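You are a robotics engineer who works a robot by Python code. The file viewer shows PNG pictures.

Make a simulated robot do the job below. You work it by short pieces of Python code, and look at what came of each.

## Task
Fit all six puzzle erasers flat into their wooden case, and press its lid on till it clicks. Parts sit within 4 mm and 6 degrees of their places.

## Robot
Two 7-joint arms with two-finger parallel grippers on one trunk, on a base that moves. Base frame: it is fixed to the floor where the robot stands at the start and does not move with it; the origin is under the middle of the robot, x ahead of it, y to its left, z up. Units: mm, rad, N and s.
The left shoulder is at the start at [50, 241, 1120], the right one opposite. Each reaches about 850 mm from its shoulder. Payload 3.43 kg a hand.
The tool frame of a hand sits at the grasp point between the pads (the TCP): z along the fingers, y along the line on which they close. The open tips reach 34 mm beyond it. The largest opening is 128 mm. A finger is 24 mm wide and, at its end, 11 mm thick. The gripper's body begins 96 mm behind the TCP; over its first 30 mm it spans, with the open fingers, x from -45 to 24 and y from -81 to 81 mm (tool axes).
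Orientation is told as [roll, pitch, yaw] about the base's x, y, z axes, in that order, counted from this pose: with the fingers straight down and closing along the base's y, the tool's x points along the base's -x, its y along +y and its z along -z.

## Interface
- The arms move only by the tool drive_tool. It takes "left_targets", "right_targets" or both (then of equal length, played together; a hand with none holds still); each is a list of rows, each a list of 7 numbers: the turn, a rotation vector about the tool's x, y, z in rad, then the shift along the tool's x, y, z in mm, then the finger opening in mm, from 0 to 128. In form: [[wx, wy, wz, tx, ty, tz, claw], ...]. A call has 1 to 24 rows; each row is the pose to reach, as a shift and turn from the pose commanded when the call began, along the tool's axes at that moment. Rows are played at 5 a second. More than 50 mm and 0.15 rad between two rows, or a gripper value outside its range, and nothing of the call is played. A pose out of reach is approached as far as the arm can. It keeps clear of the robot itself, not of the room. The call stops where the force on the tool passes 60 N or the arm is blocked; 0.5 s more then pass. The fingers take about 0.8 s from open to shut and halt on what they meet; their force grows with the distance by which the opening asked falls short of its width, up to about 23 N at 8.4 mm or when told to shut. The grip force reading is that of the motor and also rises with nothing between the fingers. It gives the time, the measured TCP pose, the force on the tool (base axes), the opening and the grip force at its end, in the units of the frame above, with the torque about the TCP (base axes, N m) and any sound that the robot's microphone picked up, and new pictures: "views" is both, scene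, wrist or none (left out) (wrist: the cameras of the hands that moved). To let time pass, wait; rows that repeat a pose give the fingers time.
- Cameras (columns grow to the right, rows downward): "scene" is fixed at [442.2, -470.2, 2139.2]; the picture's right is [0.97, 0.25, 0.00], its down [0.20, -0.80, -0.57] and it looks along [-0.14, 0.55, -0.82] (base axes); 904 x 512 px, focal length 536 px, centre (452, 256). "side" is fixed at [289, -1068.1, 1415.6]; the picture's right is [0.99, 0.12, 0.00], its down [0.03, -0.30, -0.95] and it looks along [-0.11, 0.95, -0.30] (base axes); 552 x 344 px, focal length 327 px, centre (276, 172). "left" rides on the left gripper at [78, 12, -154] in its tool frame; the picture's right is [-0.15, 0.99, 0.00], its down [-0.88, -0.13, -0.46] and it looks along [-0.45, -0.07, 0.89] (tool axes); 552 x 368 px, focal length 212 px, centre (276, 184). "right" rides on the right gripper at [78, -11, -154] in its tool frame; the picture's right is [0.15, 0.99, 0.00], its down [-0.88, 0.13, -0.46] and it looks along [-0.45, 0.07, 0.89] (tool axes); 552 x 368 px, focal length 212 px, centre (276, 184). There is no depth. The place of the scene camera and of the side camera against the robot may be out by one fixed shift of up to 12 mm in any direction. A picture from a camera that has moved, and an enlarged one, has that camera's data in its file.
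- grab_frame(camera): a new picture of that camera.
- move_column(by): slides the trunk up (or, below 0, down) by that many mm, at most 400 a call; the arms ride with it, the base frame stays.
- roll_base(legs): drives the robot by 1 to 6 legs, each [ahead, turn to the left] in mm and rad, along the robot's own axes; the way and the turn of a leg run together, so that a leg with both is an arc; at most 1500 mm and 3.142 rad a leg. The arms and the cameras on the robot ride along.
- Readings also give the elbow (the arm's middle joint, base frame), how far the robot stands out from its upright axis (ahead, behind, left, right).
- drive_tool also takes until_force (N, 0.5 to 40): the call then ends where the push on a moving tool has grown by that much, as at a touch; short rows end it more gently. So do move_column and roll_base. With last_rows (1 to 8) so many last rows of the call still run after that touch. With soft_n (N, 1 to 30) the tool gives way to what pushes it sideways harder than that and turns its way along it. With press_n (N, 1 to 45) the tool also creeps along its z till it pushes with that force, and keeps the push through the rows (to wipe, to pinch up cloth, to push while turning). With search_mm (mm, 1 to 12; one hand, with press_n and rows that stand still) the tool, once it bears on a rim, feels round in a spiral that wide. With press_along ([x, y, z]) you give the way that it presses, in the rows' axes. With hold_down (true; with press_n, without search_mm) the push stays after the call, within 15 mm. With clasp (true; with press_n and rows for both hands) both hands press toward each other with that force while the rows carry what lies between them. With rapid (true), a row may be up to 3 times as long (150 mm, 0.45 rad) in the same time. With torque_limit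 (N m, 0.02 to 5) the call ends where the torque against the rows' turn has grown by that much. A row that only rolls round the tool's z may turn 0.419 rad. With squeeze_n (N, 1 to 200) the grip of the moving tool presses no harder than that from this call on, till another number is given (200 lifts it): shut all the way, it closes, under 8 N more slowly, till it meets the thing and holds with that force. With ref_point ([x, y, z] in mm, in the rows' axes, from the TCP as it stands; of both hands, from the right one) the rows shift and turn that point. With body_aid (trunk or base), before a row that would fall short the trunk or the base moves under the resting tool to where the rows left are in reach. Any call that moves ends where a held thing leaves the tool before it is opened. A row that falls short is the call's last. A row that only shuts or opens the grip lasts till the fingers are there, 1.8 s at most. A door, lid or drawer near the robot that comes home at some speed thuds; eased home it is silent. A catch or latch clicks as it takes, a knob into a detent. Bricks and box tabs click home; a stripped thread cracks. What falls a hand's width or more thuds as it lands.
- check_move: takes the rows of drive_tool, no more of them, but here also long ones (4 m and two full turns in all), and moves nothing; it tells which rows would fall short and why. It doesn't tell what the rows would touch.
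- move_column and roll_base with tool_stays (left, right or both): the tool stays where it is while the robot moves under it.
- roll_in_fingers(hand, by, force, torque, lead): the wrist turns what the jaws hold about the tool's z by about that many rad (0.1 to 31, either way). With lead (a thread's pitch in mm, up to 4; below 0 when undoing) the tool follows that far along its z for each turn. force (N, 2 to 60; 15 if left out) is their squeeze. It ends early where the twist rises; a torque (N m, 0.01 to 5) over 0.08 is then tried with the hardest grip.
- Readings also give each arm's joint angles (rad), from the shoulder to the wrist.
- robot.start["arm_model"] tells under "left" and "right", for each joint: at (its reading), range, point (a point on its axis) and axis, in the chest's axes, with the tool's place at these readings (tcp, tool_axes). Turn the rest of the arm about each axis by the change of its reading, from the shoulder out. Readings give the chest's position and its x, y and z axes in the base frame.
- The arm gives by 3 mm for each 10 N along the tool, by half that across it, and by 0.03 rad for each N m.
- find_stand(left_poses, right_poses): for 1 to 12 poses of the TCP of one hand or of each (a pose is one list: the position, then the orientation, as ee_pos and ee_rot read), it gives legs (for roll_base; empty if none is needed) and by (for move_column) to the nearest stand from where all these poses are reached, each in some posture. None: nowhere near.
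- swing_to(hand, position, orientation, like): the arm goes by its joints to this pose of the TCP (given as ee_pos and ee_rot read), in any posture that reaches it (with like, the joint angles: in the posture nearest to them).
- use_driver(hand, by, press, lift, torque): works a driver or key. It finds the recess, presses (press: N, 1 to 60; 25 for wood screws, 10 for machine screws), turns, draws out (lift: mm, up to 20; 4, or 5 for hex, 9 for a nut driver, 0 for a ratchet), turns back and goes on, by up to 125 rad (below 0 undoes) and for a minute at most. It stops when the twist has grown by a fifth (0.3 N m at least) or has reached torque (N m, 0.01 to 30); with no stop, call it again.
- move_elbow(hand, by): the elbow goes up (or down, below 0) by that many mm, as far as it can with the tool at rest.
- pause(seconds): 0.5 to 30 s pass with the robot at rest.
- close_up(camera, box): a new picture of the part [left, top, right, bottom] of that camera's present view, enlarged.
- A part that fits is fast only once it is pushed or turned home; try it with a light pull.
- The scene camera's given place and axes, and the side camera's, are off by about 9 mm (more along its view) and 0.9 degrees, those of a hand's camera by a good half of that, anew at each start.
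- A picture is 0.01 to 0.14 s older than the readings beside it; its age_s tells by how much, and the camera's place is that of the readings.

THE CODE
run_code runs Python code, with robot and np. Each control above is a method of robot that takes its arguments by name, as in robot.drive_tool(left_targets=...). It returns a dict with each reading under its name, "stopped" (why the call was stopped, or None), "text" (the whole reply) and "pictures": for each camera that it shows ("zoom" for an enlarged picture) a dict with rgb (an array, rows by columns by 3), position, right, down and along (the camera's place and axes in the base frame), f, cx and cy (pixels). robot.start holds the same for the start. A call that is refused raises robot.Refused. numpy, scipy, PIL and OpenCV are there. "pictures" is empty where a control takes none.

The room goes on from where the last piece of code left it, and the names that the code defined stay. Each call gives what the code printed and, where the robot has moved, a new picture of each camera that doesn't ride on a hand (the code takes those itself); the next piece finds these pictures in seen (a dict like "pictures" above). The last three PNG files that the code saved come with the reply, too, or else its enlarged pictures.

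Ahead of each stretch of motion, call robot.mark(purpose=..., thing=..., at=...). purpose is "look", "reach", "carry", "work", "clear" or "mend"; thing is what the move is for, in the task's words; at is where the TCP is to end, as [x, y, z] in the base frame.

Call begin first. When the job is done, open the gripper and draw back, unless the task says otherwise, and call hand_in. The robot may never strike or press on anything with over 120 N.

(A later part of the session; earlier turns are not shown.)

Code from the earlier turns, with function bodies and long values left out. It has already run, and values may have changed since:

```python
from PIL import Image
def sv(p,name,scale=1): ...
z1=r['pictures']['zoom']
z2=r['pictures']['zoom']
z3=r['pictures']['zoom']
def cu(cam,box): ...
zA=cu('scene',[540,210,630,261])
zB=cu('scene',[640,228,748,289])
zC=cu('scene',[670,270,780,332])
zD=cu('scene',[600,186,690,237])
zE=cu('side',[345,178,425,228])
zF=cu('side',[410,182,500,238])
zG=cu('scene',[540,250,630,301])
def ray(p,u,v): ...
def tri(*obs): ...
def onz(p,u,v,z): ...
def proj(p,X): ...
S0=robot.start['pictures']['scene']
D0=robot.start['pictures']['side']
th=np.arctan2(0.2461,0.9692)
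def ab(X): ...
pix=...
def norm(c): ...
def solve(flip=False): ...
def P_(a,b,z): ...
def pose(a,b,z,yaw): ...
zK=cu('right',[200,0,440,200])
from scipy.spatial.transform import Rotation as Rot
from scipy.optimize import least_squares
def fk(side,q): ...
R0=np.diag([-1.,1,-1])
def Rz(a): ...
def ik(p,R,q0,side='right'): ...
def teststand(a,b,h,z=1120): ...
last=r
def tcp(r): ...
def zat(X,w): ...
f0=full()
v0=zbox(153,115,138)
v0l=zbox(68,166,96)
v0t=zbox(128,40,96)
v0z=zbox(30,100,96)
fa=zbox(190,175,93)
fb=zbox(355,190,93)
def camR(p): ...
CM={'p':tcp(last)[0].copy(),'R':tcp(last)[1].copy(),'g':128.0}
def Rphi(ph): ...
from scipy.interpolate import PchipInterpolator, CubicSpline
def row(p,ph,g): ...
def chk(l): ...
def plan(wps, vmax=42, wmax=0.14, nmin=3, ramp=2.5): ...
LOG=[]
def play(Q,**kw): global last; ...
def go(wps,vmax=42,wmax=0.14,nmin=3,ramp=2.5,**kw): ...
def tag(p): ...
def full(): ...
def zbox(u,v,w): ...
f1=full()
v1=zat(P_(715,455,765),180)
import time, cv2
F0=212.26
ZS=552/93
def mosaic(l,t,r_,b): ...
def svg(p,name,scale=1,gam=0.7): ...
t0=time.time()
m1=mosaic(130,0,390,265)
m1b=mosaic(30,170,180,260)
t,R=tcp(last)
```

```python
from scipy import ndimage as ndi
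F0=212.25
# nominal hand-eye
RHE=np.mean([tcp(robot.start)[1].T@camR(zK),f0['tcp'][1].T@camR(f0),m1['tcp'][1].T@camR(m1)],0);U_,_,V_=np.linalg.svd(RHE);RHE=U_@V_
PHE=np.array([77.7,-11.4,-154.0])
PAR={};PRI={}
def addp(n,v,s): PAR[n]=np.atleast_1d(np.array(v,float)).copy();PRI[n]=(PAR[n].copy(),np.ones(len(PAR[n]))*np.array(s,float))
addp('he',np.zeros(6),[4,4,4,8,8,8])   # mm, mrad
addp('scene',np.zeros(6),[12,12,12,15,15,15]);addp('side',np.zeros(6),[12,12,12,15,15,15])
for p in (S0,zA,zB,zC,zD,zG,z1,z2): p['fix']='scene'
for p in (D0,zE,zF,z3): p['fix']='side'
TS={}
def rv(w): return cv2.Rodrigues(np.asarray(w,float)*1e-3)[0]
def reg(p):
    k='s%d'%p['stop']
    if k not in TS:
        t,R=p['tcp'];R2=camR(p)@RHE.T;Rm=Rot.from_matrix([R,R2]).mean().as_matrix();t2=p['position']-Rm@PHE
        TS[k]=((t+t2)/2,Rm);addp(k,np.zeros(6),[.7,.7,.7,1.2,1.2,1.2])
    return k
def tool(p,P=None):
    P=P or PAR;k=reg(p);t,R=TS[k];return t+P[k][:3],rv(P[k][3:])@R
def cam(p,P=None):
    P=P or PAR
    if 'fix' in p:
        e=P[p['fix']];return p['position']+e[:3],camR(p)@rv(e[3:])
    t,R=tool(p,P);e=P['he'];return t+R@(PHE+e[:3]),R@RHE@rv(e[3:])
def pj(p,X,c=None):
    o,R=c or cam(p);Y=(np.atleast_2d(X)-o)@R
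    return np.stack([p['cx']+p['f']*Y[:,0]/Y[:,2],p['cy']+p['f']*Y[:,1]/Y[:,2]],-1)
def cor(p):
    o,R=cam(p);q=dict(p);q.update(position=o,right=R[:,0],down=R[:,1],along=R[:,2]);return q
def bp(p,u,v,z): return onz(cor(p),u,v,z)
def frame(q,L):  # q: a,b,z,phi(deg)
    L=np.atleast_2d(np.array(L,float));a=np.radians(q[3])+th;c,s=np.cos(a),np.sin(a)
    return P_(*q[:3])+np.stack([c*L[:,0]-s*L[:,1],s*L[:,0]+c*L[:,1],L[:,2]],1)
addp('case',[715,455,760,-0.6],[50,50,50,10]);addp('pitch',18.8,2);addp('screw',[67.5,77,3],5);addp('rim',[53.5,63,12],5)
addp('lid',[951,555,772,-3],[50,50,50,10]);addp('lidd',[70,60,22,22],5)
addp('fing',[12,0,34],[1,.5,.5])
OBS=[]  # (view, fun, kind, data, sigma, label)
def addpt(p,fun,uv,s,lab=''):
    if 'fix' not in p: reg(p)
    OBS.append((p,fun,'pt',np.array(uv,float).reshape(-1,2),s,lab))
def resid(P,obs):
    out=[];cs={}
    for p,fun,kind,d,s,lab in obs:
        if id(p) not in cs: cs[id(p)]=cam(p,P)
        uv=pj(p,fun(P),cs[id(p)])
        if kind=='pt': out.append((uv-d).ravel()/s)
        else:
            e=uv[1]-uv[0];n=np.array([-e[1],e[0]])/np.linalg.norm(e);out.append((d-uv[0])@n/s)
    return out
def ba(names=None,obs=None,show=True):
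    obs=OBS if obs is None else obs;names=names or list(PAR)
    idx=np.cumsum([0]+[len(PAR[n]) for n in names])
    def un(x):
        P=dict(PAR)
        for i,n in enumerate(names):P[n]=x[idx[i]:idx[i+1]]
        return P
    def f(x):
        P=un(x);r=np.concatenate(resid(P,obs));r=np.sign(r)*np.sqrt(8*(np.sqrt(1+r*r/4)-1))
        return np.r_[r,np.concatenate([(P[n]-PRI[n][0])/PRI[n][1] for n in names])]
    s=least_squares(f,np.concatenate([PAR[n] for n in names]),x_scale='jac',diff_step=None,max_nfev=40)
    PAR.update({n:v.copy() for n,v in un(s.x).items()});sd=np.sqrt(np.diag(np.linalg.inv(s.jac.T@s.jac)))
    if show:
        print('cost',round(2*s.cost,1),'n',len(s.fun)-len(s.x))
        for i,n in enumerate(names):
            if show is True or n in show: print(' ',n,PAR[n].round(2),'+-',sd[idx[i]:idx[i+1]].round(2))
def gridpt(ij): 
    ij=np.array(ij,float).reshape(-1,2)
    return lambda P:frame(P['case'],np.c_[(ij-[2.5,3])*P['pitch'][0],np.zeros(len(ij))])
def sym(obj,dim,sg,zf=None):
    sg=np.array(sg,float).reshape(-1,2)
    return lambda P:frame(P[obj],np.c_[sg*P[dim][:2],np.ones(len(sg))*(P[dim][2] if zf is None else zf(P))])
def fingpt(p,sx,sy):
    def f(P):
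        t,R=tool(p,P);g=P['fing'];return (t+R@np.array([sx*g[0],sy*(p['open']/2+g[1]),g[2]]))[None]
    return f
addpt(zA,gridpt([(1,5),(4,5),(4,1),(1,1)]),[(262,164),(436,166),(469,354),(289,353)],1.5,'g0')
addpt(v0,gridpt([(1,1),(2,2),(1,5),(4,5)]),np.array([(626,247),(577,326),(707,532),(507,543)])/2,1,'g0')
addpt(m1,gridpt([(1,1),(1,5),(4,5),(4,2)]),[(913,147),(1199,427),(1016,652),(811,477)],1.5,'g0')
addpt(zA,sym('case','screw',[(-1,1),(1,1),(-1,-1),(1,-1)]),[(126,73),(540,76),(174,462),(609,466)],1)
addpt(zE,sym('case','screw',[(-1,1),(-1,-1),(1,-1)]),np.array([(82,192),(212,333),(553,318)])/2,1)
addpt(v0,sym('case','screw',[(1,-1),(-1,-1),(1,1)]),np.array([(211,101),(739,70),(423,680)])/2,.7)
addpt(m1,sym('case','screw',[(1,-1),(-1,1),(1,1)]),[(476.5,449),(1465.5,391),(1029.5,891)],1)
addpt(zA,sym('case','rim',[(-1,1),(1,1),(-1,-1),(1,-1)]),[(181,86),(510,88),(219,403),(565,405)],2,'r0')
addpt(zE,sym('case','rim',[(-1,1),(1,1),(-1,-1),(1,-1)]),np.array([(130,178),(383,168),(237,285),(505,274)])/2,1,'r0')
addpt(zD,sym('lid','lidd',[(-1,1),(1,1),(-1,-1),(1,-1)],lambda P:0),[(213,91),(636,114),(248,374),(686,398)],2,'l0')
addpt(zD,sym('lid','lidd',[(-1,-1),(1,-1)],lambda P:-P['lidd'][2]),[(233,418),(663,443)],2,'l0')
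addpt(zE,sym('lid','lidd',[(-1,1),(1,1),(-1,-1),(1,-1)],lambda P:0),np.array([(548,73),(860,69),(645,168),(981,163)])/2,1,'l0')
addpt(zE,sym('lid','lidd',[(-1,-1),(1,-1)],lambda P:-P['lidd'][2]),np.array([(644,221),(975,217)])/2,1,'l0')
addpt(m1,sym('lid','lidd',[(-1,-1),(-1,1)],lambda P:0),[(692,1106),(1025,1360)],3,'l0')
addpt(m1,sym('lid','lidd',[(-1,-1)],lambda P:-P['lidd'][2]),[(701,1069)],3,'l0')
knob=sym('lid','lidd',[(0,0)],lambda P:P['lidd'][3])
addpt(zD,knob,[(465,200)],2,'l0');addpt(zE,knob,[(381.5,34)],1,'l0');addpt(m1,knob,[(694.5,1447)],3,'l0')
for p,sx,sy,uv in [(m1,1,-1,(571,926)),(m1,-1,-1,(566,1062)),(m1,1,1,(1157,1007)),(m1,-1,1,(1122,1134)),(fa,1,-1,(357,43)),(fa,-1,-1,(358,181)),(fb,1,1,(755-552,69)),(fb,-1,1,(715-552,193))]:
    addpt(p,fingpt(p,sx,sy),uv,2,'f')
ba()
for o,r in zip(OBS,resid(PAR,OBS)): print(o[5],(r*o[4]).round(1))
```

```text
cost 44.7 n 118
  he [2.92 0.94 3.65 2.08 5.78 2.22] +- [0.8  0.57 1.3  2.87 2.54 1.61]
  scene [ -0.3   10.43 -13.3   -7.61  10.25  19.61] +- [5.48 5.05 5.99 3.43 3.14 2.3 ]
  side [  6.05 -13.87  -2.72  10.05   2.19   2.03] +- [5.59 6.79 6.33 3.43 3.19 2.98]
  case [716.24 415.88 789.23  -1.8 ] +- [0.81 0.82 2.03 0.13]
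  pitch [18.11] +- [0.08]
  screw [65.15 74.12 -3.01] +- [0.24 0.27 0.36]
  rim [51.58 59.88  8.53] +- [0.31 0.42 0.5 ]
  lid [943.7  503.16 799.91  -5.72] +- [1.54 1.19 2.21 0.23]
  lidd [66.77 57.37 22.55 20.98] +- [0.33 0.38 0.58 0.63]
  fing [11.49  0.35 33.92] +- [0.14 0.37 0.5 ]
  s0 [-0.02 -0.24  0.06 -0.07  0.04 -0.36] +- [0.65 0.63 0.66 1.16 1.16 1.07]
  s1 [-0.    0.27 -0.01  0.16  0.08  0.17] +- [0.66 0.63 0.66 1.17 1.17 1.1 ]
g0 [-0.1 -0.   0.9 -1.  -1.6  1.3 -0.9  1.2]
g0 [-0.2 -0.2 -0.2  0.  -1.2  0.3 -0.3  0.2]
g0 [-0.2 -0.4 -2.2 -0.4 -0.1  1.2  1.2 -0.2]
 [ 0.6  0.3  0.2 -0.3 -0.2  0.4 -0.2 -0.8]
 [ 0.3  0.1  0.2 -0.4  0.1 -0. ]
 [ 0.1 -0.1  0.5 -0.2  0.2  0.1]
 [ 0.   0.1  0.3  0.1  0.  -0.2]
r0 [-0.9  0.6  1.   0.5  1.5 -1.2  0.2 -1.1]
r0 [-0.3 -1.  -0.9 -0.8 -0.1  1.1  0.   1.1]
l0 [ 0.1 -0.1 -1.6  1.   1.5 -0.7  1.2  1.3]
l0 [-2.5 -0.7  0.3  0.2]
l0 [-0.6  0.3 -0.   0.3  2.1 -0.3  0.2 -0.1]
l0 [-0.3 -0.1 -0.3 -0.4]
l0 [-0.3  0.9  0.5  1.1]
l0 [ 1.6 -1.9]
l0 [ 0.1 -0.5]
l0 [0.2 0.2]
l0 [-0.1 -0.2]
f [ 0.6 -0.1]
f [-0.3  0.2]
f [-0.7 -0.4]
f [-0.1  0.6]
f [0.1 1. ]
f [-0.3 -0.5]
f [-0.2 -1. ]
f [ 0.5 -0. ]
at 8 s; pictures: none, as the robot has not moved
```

```python
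def edge(p,X0,X1,mode,rng=6,n=None,chan=None,ok=None):
    # returns fitted 2 points on the image line; mode 'dark' line or 'edge'
    uv=pj(p,np.array([X0,X1]));e=uv[1]-uv[0];L=np.linalg.norm(e);e/=L;nn=np.array([-e[1],e[0]])
    n=n or max(4,int(L/6));ts=np.linspace(0,1,n);d=np.arange(-rng-4,rng+4.01,0.25)
    img=np.asarray(p['rgb'],np.float32);H,W=img.shape[:2];pts=[];st=[]
    for t in ts:
        c=uv[0]+t*L*e
        g=c[None,None]+d[:,None,None]*nn+np.arange(-3,3.1,1)[None,:,None]*e
        if g[...,0].min()<1 or g[...,1].min()<1 or g[...,0].max()>W-1 or g[...,1].max()>H-1: continue
        if ok is not None and not ok(c): continue
        pr=cv2.remap(img,(g[...,0]-.5).astype(np.float32),(g[...,1]-.5).astype(np.float32),cv2.INTER_LINEAR).mean(1)
        if mode=='dark': s=ndi.gaussian_filter1d(np.log(pr.mean(1)+5)-np.log(pr.mean()+5),6,order=2)*100
        elif mode=='edge': s=np.linalg.norm(ndi.gaussian_filter1d(pr,4,order=1,axis=0),axis=1)*4
        else: s=ndi.gaussian_filter1d(pr@np.array(chan),4,order=1)*4
        k=np.argmax(s[16:-16])+16
        if k in (16,len(d)-17): continue
        dd=d[k]+0.25*0.5*(s[k-1]-s[k+1])/(s[k-1]-2*s[k]+s[k+1]-1e-12)
        pts.append((t*L,dd));st.append(s[k])
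    if len(pts)<3: return None
    pts=np.array(pts);st=np.array(st);m=st>0.3*np.percentile(st,75)
    pts=pts[m];best=None
    if len(pts)<3: return None
    for i in range(len(pts)):
        for j in range(i+max(1,len(pts)//3),len(pts)):
            sl=(pts[j,1]-pts[i,1])/(pts[j,0]-pts[i,0]);m=np.abs(pts[:,1]-pts[i,1]-sl*(pts[:,0]-pts[i,0]))<0.6
            if abs(sl)<0.15 and (best is None or m.sum()>best.sum()):best=m
    if best is None or best.sum()<max(3,0.4*len(pts)): return None
    q=pts[best];c=np.polyfit(q[:,0],q[:,1],1);tt=q[:,0].mean()+np.array([-1,1])*q[:,0].std()
    return uv[0]+tt[:,None]*e+np.polyval(c,tt)[:,None]*nn,np.median(st),best.sum()
def addline(p,fun,mode,s=0.4,lab='',rng=6,trim=(0.05,0.95),chan=None,minst=0,ok=None,to=None):
    if 'fix' not in p: reg(p)
    X=fun(PAR);r=edge(p,X[0]+(X[1]-X[0])*trim[0],X[0]+(X[1]-X[0])*trim[1],mode,rng,chan=chan,ok=ok)
    if r is None or r[1]<minst: return None
    (OBS if to is None else to).append((p,fun,'ln',r[0],s,lab));return r
def drop(f): OBS[:]=[o for o in OBS if not f(o)]
drop(lambda o:o[5]=='g0')
for p in (zA,v0,m1):
    for i in range(1,5): addline(p,gridpt([(i,2.3 if i>2 else 0.5),(i,5.7)]),'dark',.3,'g',4)
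    for j in range(1,6): addline(p,gridpt([(0.4,j),(2.8 if j<3 else 4.8,j)]),'dark',.3,'g',4)
OUT={'T':[(0,3),(3,3),(3,2),(2,2),(2,0),(1,0),(1,2),(0,2)],'S':[(1,2),(3,2),(3,1),(2,1),(2,0),(0,0),(0,1),(1,1)],
'Z':[(3,3),(3,2),(2,2),(2,0),(0,0),(0,1),(1,1),(1,3)],'V':[(0,3),(3,3),(3,0),(2,0),(2,2),(0,2)],
'U':[(0,2),(3,2),(3,0),(2,0),(2,1),(1,1),(1,0),(0,0)],'P':[(0,3),(1,3),(1,2),(2,2),(2,0),(0,0)]}
ORG={'T':(1.5,1.5),'S':(1.5,1),'Z':(1.5,1.5),'V':(1.5,2.5),'U':(0.5,1),'P':(0.5,1.5)}
def outl(k,P):
    V=np.array(OUT[k],float);e1=V-np.roll(V,1,0);e2=np.roll(V,-1,0)-V
    nr=lambda e:np.c_[e[:,1],-e[:,0]]/np.linalg.norm(e,axis=1)[:,None]
    return (V-ORG[k])*P['pitch'][0]+(nr(e1)+nr(e2))*P['clr'][0]
addp('clr',0.6,1);addp('ph',17,3);addp('tz',777,10)
def ppt(k,idx,top=True):
    return lambda P:frame([P[k][0],P[k][1],P['tz'][0]+(P['ph'][0] if top else 0),P[k][2]],np.c_[outl(k,P)[idx],np.zeros(len(idx))])
ph0=dict(T=8,S=-13,Z=32,V=-8,U=3,P=-6)
for k,(p,l) in pix.items():
    c=ab(np.mean([bp(p,u,v,794) for u,v in l],0));addp(k,[c[0],c[1],ph0[k]],[50,50,20]);addpt(p,ppt(k,list(range(len(l)))),l,1.5,k+'0')
addpt(zF,ppt('V',[0,1,2,3]),np.array([(336,154),(463,153),(521,198),(481,199)])/2,1,'V0');addpt(zF,ppt('V',[2],False),[(258,117.5)],1,'V0');addpt(zB,ppt('V',[2,3,5],False),[(655,300),(608,295),(490,203)],1.5,'V0')
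addpt(zF,ppt('P',[0,4,5]),np.array([(795,356),(975,410),(882,413)])/2,1,'P0');addpt(zF,ppt('P',[4],False),[(484,226.5)],1,'P0');addpt(zC,ppt('P',[4],False),[(670,494)],1.5,'P0')
addpt(m1,ppt('S',[1,2,3,4]),[(272,171),(155,316),(79,233),(135,157)],3,'bad');drop(lambda o:o[5]=='bad')
addpt(m1,ppt('S',[0,1,2,3,4]),[(272,171),(155,316),(79,233),(135,157),(53,58)],2,'S0')
addpt(m1,ppt('S',[0,1],False),[(309,189),(199,324)],2,'S0')
ba()
def draw(p,segs,name,scale=1,gam=.7,crop=None):
    im=(255*(np.asarray(p['rgb'])/255.)**gam).astype(np.uint8);im=cv2.resize(im,None,fx=scale,fy=scale,interpolation=cv2.INTER_CUBIC)
    for X,col in segs:
        uv=(pj(p,X)*scale-.5)*16
        cv2.polylines(im,[np.round(uv).astype(np.int32)],len(X)>2,col,1,cv2.LINE_AA,4)
    if crop: im=im[int(crop[1]*scale):int(crop[3]*scale),int(crop[0]*scale):int(crop[2]*scale)]
    if name: Image.fromarray(im).save(name)
    return im
def allp(k,top=True): return ppt(k,list(range(len(OUT[k]))),top)(PAR)
draw(m1b,[(allp(k),(255,255,255)) for k in 'ZVU'],'a.png')
draw(v0t,[(allp(k),(255,255,255)) for k in 'TS'],'b.png',2)
for n,(u,v) in dict(tl=(537.5,191.5),tr=(716,192),bl=(569,490),r=(772,355)).items(): print(n,ab(bp(S0,u,v,PAR['tz'][0])))
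print(ab(bp(zC,587,0,PAR['tz'][0])),ab(bp(zC,763,511,PAR['tz'][0])),ab(bp(zB,728,0,PAR['tz'][0])))
for k in OUT: print(k,[tuple(ab(x)[:2].tolist()) for x in allp(k)])
```

```text
cost 85.9 n 276
  he [2.82 1.14 3.69 2.55 4.91 2.2 ] +- [0.69 0.48 1.28 2.22 2.12 1.58]
  scene [ -0.24   9.72 -12.53  -7.49  10.19  19.64] +- [3.79 3.6  4.14 1.9  2.14 1.92]
  side [  6.03 -13.3   -5.67  11.73   2.49   2.51] +- [4.78 5.3  4.14 2.07 2.64 1.5 ]
  case [716.3  415.89 789.35  -1.8 ] +- [0.76 0.76 1.93 0.11]
  pitch [18.07] +- [0.06]
  screw [65.15 74.16 -3.09] +- [0.22 0.25 0.2 ]
  rim [51.58 59.91  8.51] +- [0.3  0.4  0.39]
  lid [943.77 503.11 800.12  -5.72] +- [1.4  1.1  2.03 0.21]
  lidd [66.76 57.37 22.58 20.96] +- [0.3  0.36 0.58 0.62]
  fing [11.48  0.32 33.92] +- [0.14 0.36 0.5 ]
  s0 [-0.1  -0.29 -0.06 -0.07  0.14 -0.1 ] +- [0.64 0.61 0.64 1.15 1.14 0.99]
  s1 [ 0.08  0.32  0.11  0.07  0.01 -0.1 ] +- [0.64 0.62 0.64 1.14 1.15 1.01]
  clr [0.61] +- [0.05]
  ph [16.5] +- [0.36]
  tz [778.29] +- [1.99]
  T [674.18 274.15   7.84] +- [0.75 0.81 0.38]
  S [764.03 272.15 -14.08] +- [0.86 0.79 0.31]
  Z [979.65 360.13  32.87] +- [1.41 1.   0.43]
  V [1109.97  357.85   -8.33] +- [1.81 1.2  0.38]
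  U [1109.12  243.1     2.8 ] +- [1.83 1.27 0.48]
  P [1132.18  119.03   -5.79] +- [1.94 1.45 0.43]
tl [619.4 607.4 778.3]
tr [1207.   591.   778.3]
bl [ 590.9 -311.   778.3]
r [1186.2   14.7  778.3]
[1192.1  286.8  778.3] [1185.2   82.9  778.3] [1197.4  443.   778.3]
T [(644.3, 296.8), (696.8, 304.0), (699.1, 287.3), (681.2, 284.9), (686.1, 249.1), (669.4, 246.8), (664.5, 282.6), (646.6, 280.1)]
S [(760.1, 291.1), (794.0, 282.6), (789.9, 266.3), (772.4, 270.7), (768.0, 253.2), (734.1, 261.7), (738.2, 278.0), (755.7, 273.6)]
Z [(987.5, 396.8), (996.7, 382.6), (981.5, 372.8), (1001.1, 342.5), (971.8, 323.5), (962.6, 337.7), (977.8, 347.5), (958.2, 377.8)]
V [(1085.0, 370.0), (1137.4, 362.4), (1129.7, 309.9), (1113.1, 312.4), (1118.3, 348.1), (1082.5, 353.4)]
U [(1099.8, 260.1), (1152.8, 262.7), (1154.5, 227.8), (1137.7, 227.0), (1136.8, 245.1), (1117.5, 244.1), (1118.4, 226.1), (1101.6, 225.2)]
P [(1126.5, 146.2), (1143.2, 144.5), (1141.4, 126.6), (1159.4, 124.7), (1155.9, 90.0), (1121.1, 93.5)]
at 8 s; pictures: a.png, b.png
```

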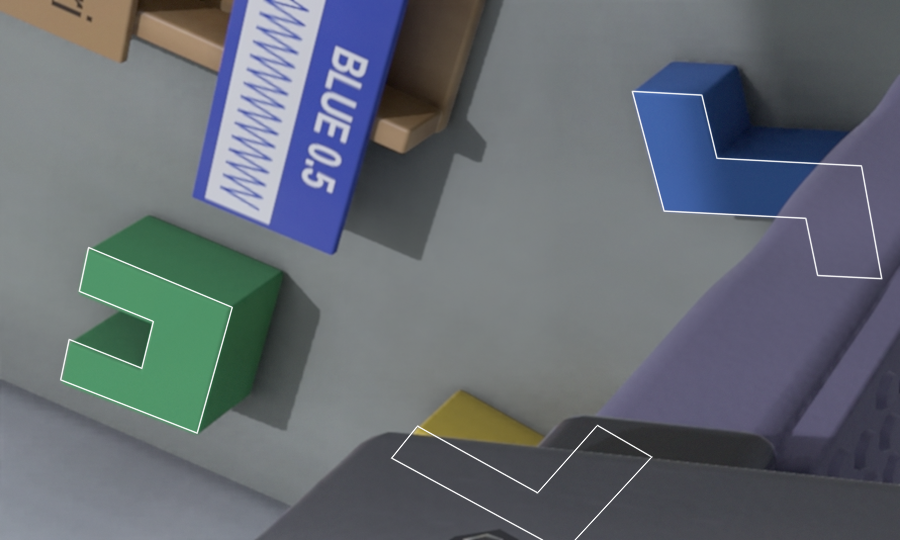

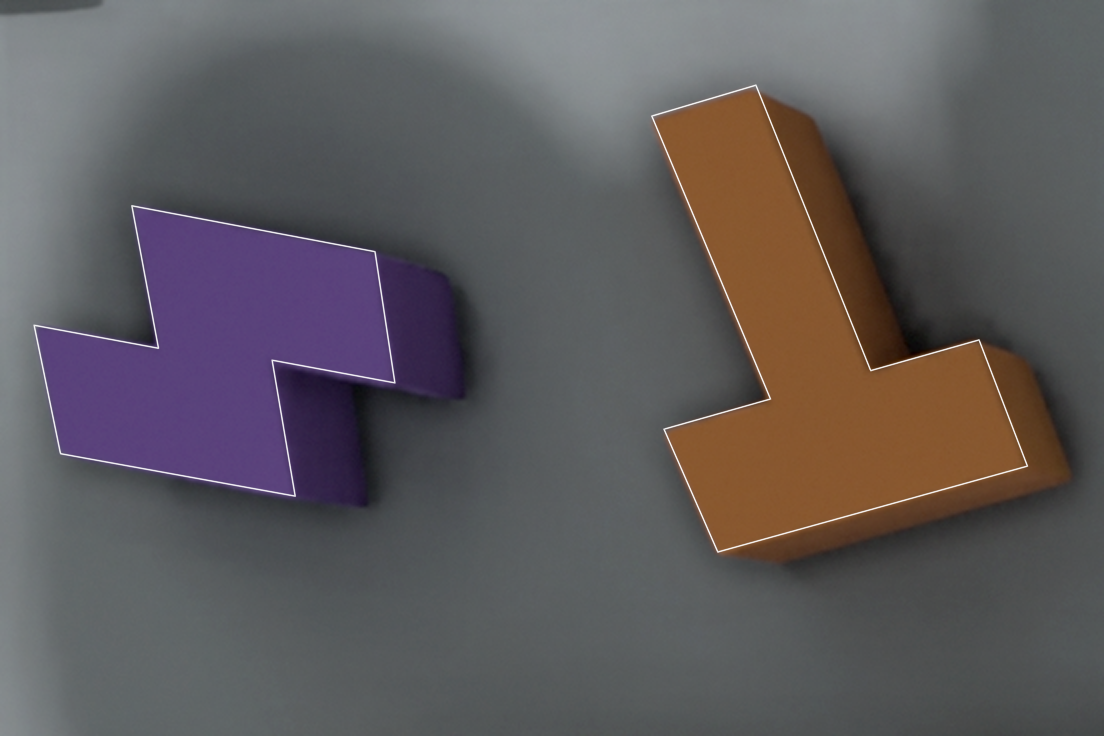

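```python
GOFF={'V':(-4.5,0),'S':(0,0),'T':(0,0),'Z':(0,0),'U':(0,0),'P':(-2,0)}
def gpose(k,depth):
    q=PAR[k];return frame([q[0],q[1],PAR['tz'][0]+PAR['ph'][0]+34-depth,q[2]],[*GOFF[k],0])[0],q[2]
g,ph=gpose('V',6.5)
robot.mark(purpose='reach',thing='yellow puzzle eraser',at=g.tolist())
go([(g+[0,0,24],ph,40)])
m2=mosaic(150,60,370,235)
draw(m2,[(allp(k),(255,255,255)) for k in 'ZVU']+[(allp('V',False),(255,0,0))],'a.png')
f2=full();svg(f2,'b.png',2)
```

```text
t 11.0 cmd [1105.5  358.5  846.3] -8.33 meas [1105.9  358.8  845.2] [0.002, 0.005] -8.35 F [-0.5, 0.0, 0.1] open 41.0 gf 0.1 elbow [ 961.   97. 1121.] q [1.646, 1.3, -1.81, 1.105, -1.471, 1.429, -1.862] chest [377.7, 169.1, 1118.7] {"right joints allow a turn about the tool's z of": [4.712, -1.047]}
at 11 s; pictures: scene, side, a.png, b.png
```

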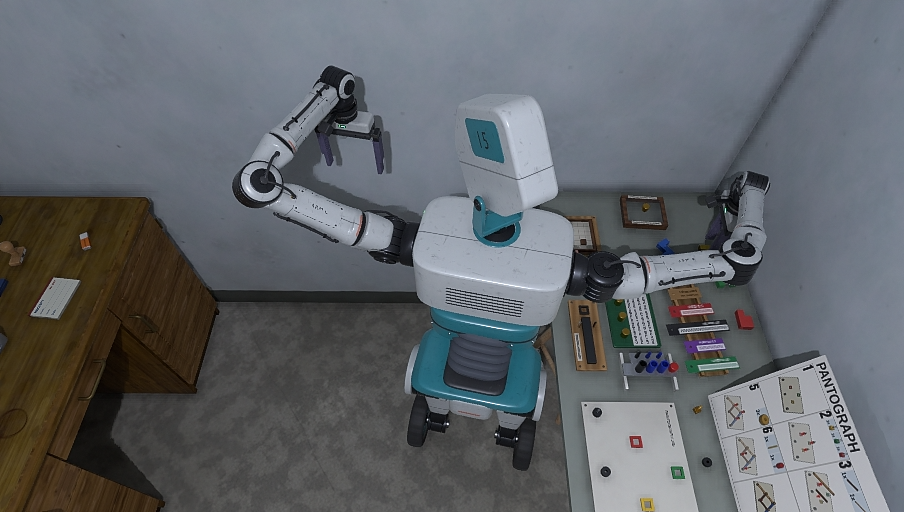

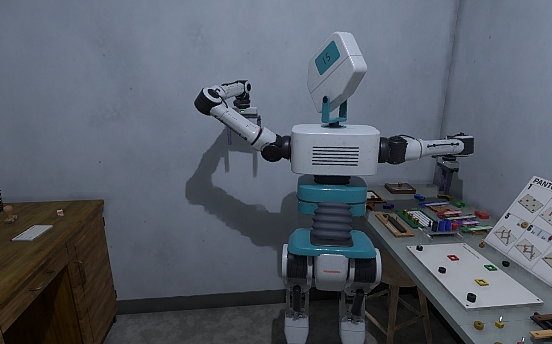

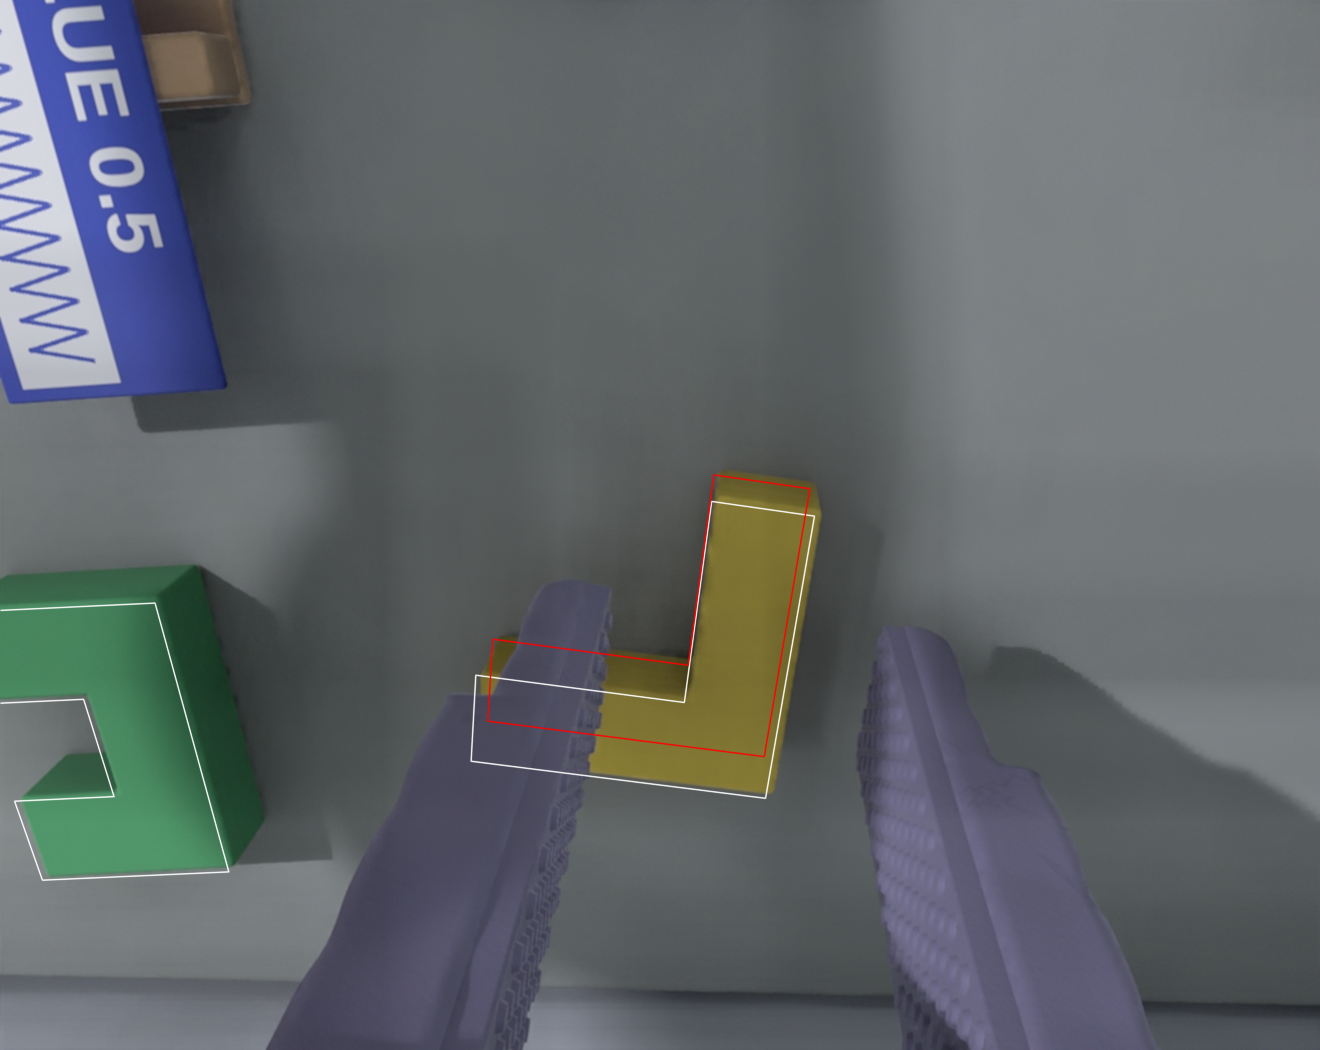

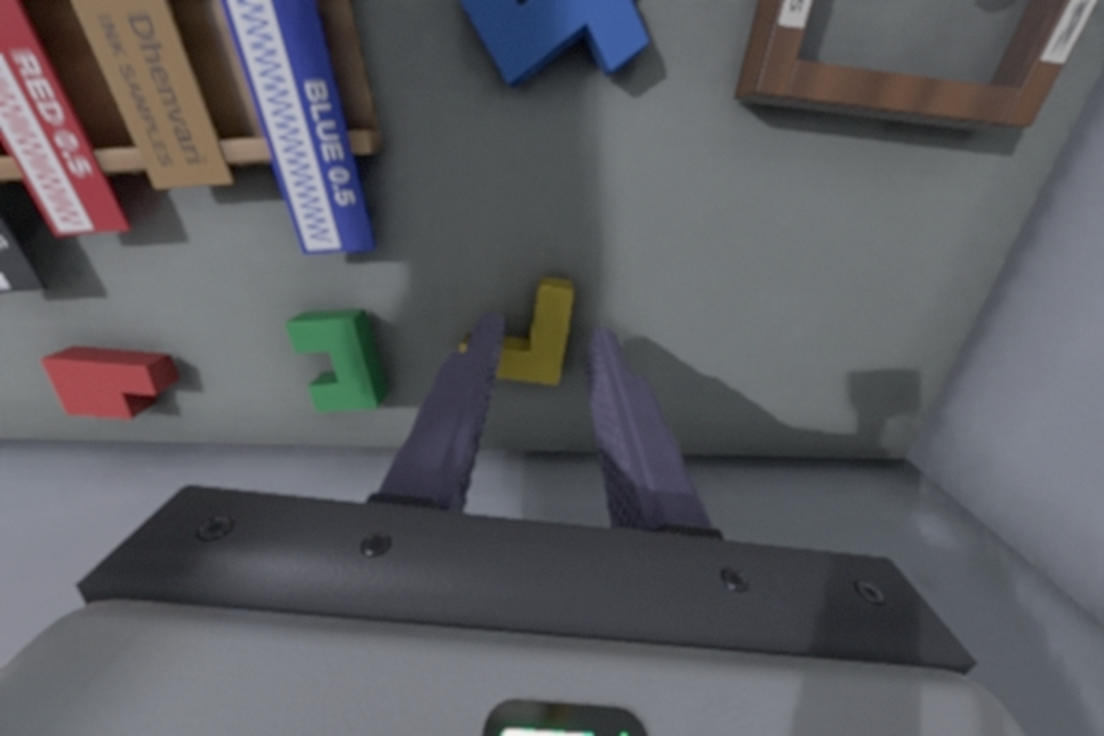

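```python
m2b=mosaic(15,148,200,214);m2c=mosaic(222,0,552,70)
def inpoly(V,Q):
    x,y=Q[:,0],Q[:,1];ins=np.zeros(len(Q),bool)
    for (x0,y0),(x1,y1) in zip(V,np.roll(V,-1,0)):
        ins^=((y0>y)!=(y1>y))&(x<(x1-x0)*(y-y0)/(y1-y0+1e-12)+x0)
    return ins
def visible(p,X,prisms,fm=1.0):
    o,_=cam(p);d=(o-X)/np.linalg.norm(o-X);Q=X+d*np.r_[np.arange(0.5,60,0.5),np.arange(60,200,2)][:,None]
    for V,z0,z1 in prisms:
        if (inpoly(V[:,:2],Q)&(Q[:,2]>z0)&(Q[:,2]<z1)).any(): return False
    if 'fix' not in p:
        t,R=tool(p);L=(Q-t)@R;y=np.abs(L[:,1])-p['open']/2;up=L[:,2]<14
        if ((np.abs(L[:,0])<np.where(up,16,12)+fm)&(y>-fm)&(y<np.where(up,24,11)+fm)&(L[:,2]<34+fm)&(L[:,2]>-100)).any(): return False
        if ((L[:,2]<-94)&(L[:,0]<26)&(np.abs(L[:,1])<85)).any(): return False
    return True
def visrun(p,X,prisms,m=1.5,fm=1.0):
    L=np.linalg.norm(X[1]-X[0]);ts=np.linspace(0,1,int(L)+2)[1:-1];v=np.array([visible(p,X[0]+t*(X[1]-X[0]),prisms,fm) for t in ts])
    lab,n=ndi.label(v);out=[]
    for i in range(1,n+1):
        tt=ts[lab==i];a,b=tt[0]+m/L,tt[-1]-m/L
        if (b-a)*L>2.5: out.append((a,b))
    return out
def prism(k): return (allp(k),PAR['tz'][0],PAR['tz'][0]+PAR['ph'][0])
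addp('bev',0.2,0.3)
def piece_edges(p,k,vfun,prisms,lab,rng=4,to=None,s=0.5,inner=True):
    # vfun(P)->(top Nx3, bottom Nx3), clockwise from above
    T,Bm=vfun(PAR);n=len(T);o,_=cam(p);cnt=0
    def nrm(i):
        e=T[(i+1)%n]-T[i];e/=np.linalg.norm(e);return np.array([-e[1],e[0],0])
    fv=[(o-T[i])@nrm(i)/np.linalg.norm(o-T[i]) for i in range(n)]
    E=[];ez=np.array([0,0,1.])
    for i in range(n):
        j=(i+1)%n
        if fv[i]<0.0 : E.append(((0,i),(0,j),nrm(i)+ez,1))
        elif fv[i]>0.1:
            if inner: E.append(((0,i),(0,j),nrm(i)+ez,2))
            E.append(((1,i),(1,j),nrm(i)-ez,1.5))
        if fv[i]*fv[j]<0 and min(abs(fv[i]),abs(fv[j]))>0.1 and np.cross(nrm(i),nrm(j))[2]<0: E.append(((0,j),(1,j),nrm(i)+nrm(j),1.5))
    for a,b,nn,w in E:
        X=np.array([(T,Bm)[a[0]][a[1]],(T,Bm)[b[0]][b[1]]])
        m=np.cross(X[1]-X[0],o-X[0]);m/=np.linalg.norm(m);m*=np.sign(m@nn)
        off=-m*max(0,m@nn-1) if w!=2 else 0*m    # rounded edge of radius bev
        def fun(P,a=a,b=b,off=off):
            v=vfun(P);return np.array([v[a[0]][a[1]],v[b[0]][b[1]]])+off*P['bev'][0]
        for tr in visrun(p,X,prisms):
            if np.linalg.norm(np.diff(pj(p,X),axis=0))*(tr[1]-tr[0])<12: continue
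            if addline(p,fun,'edge',s*w,lab,rng,tr,minst=1.5,to=to) is not None: cnt+=1
    return cnt
def tfun(k):
    def f(P):
        T=frame([P[k][0],P[k][1],P['tz'][0],P[k][2]],np.c_[outl(k,P),np.zeros(len(OUT[k]))]);return T+[0,0,P['ph'][0]],T
    return f
addpt(m2,ppt('V',[0,1,5]),[(821,513),(773,793),(717,497)],2,'tmp');addpt(m2,ppt('U',[0,1,2]),[(163,600),(235,866),(50,876)],2,'tmp')
ba(show=False)
views={'V':[zB,m2],'U':[zC,m1b,m2b],'P':[zC,m2b],'Z':[zB,v0z,m1b,m2c],'T':[zG,v0t],'S':[zG,v0t,m1]}
for it in range(2):
    drop(lambda o:o[5] in ['e'+k for k in OUT])
    for k,vs in views.items(): print(k,[piece_edges(p,k,tfun(k),[prism(k)],'e'+k,6 if it==0 else 3) for p in vs],end=' ')
    drop(lambda o:o[5]=='tmp' or (o[5] in [k+'0' for k in OUT] and o[0] is not zF))
    ba(show=(it==1))
def drawobs(p,obs=None):
    return [(o[1](PAR),(255,255,255)) for o in (obs or OBS) if o[0] is p and o[2]=='ln']
draw(m2,drawobs(m2),'a.png');draw(m2b,drawobs(m2b),'b.png');draw(m2c,drawobs(m2c)+[(sym('lid','lidd',[(-1,1),(1,1),(1,-1),(-1,-1)],lambda P:0)(PAR),(0,255,0))],'c.png')
```

```text
V [11, 6] U [16, 13, 13] P [9, 9] Z [14, 14, 9, 6] T [16, 13] S [13, 9, 11] V [11, 6] U [14, 13, 13] P [9, 11] Z [14, 14, 9, 5] T [16, 14] S [13, 9, 11] cost 188.0 n 530
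  he [2.6  1.03 3.75 3.35 5.62 1.71] +- [0.54 0.25 1.23 1.03 0.96 1.27]
  scene [ -0.6   12.5  -15.24  -7.74  10.42  18.94] +- [1.94 1.87 2.   0.77 1.04 1.15]
  side [  7.61 -11.3   -6.69  12.22   1.63   2.45] +- [4.1  3.29 3.76 1.97 2.26 1.25]
  case [715.98 416.1  789.91  -1.78] +- [0.52 0.56 1.57 0.08]
  pitch [18.03] +- [0.03]
  screw [65.01 74.   -3.09] +- [0.14 0.16 0.2 ]
  rim [51.47 59.78  8.51] +- [0.26 0.36 0.39]
  lid [942.84 503.17 800.78  -5.67] +- [0.83 0.75 1.68 0.19]
  lidd [66.64 57.21 22.56 20.86] +- [0.23 0.32 0.57 0.62]
  fing [11.47  0.29 33.91] +- [0.14 0.34 0.5 ]
  s0 [-0.02 -0.25 -0.08  1.06  0.18 -0.34] +- [0.6  0.58 0.51 0.92 0.86 0.72]
  s1 [-0.23  0.51  0.08 -0.1   0.47 -0.45] +- [0.42 0.43 0.43 0.97 0.82 0.69]
  clr [0.41] +- [0.03]
  ph [17.77] +- [0.11]
  tz [777.67] +- [1.58]
  T [674.34 274.84   8.12] +- [0.51 0.55 0.12]
  S [763.82 272.74 -14.37] +- [0.53 0.51 0.12]
  Z [978.86 360.53  32.81] +- [0.73 0.51 0.12]
  V [1109.18  358.7    -8.08] +- [0.91 0.58 0.17]
  U [1108.44  243.92    3.44] +- [0.89 0.61 0.12]
  P [1131.45  120.17   -5.61] +- [0.93 0.73 0.14]
  s2 [ 0.23 -0.24  0.06 -0.34  0.66  0.8 ] +- [0.6  0.58 0.46 0.88 1.02 0.76]
  bev [0.88] +- [0.13]
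at 11 s; pictures: a.png, b.png, c.png
```

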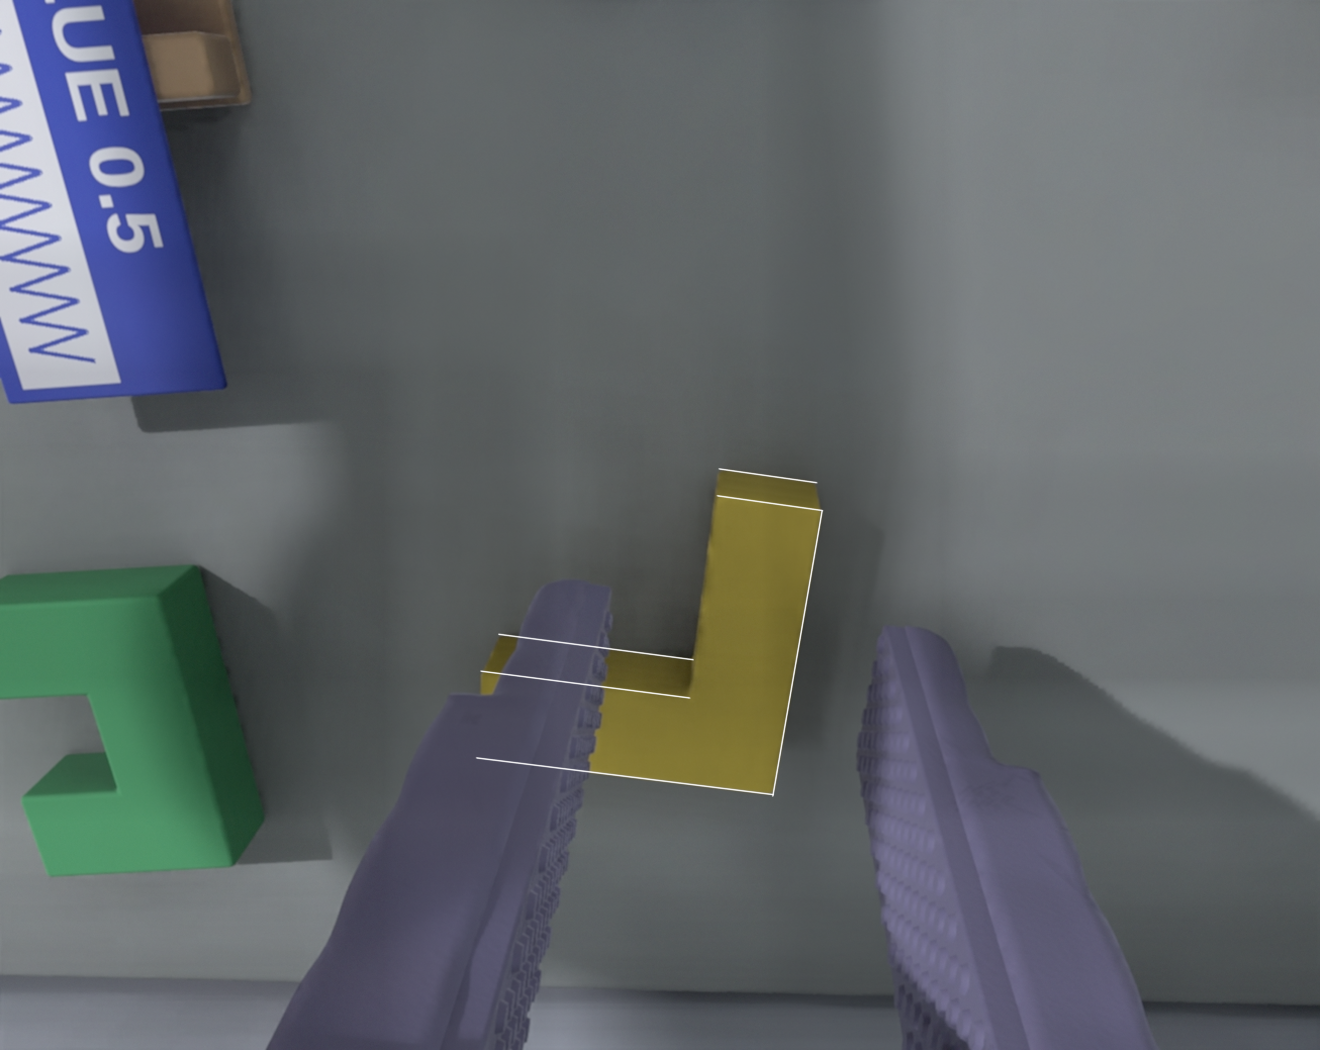

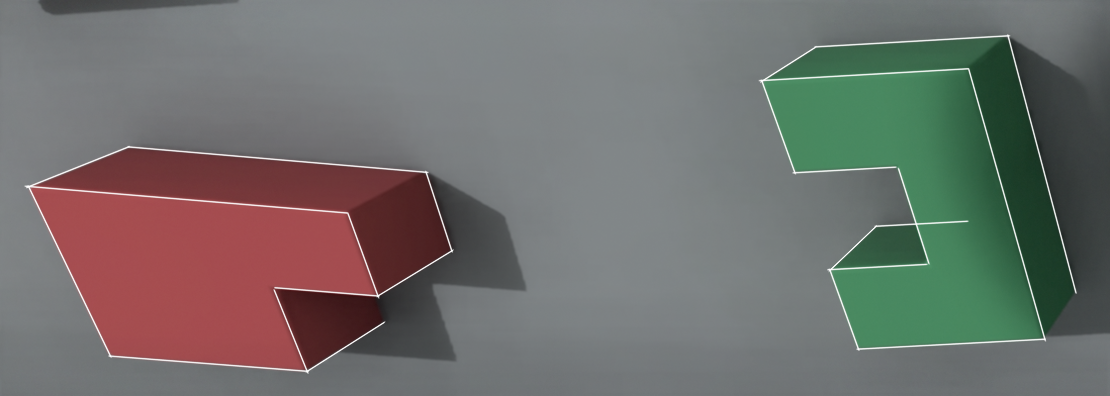

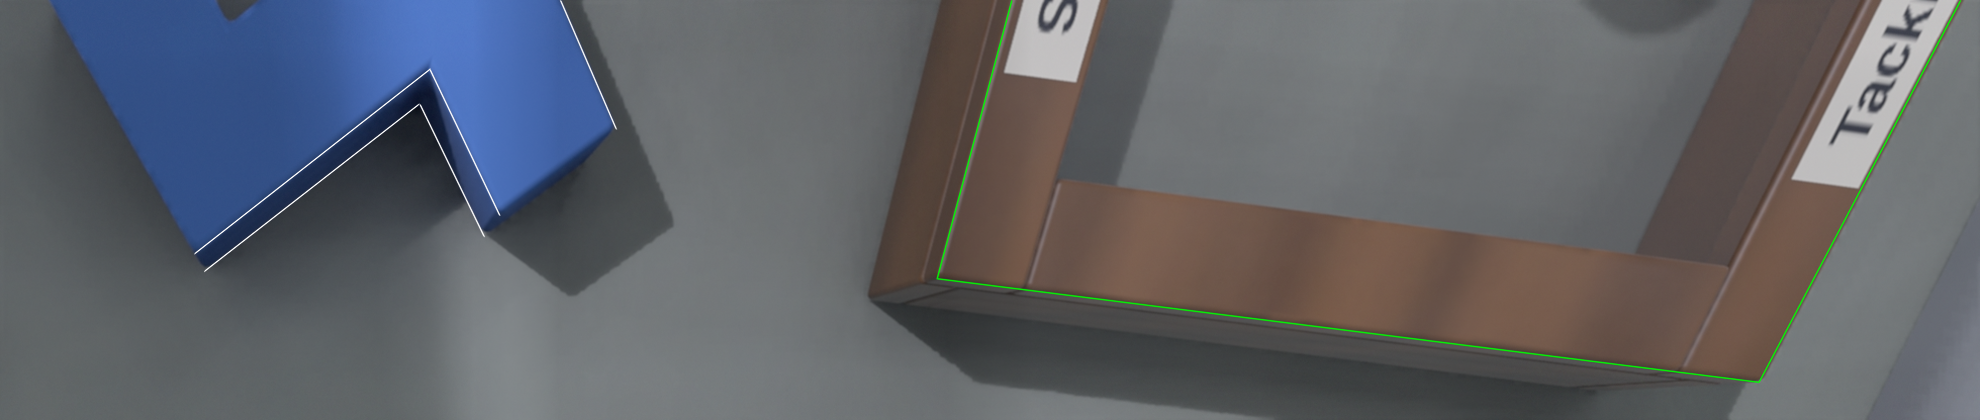

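```python
def rect(p,q,z,xr,yr,s=10,gam=.6):
    xs=np.arange(xr[0],xr[1],1/s)+.5/s;ys=np.arange(yr[1],yr[0],-1/s)-.5/s;X,Y=np.meshgrid(xs,ys)
    uv=pj(p,frame(q,np.c_[X.ravel(),Y.ravel(),np.full(X.size,z)])).reshape(*X.shape,2).astype(np.float32)-.5
    im=cv2.remap(np.asarray(p['rgb'],np.float32),uv[...,0],uv[...,1],cv2.INTER_CUBIC)
    return (255*(np.clip(im,0,255)/255)**gam).astype(np.uint8)
Image.fromarray(rect(m1,PAR['case'],0,(-70,70),(-70,70))).save('a.png')
Image.fromarray(np.hstack([rect(zA,PAR['case'],9,(-65,65),(-70,70),7),rect(v0,PAR['case'],9,(-65,65),(-70,70),7)])).save('b.png')
print(ab(cam(m1)[0]),ab(cam(v0)[0]),ab(cam(zA)[0]))
for u,v in [(10,975),(650,991),(1300,1004)]: print(ab(bp(m2,u,v,PAR['tz'][0])))
for u,v in [(5,440),(150,443),(905,459)]: print(ab(bp(f2,u/2,v/2,PAR['tz'][0])))
print('corner',[ab(tri((cor(f2),u/2,v/2),(cor(S0),716+(835-716)*s,192-192*s))[0]) for (u,v),s in [((1100,605),0.13),((1000,530),0.08)]])
```

```text
[ 733.1  404.7 1074.5] [ 459.6  357.  1248.5] [ 315.4 -552.3 2124. ]
[1189.2  204.1  777.7]
[1193.8  338.2  777.7]
[1197.6  477.6  777.7]
[1184.9   20.9  777.7]
[1187.4  109.1  777.7]
[1201.5  590.5  777.7]
corner [array([1222.7,  621.1,  867.1]), array([1229.6,  628.1,  813.9])]
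at 11 s; pictures: a.png, b.png
```

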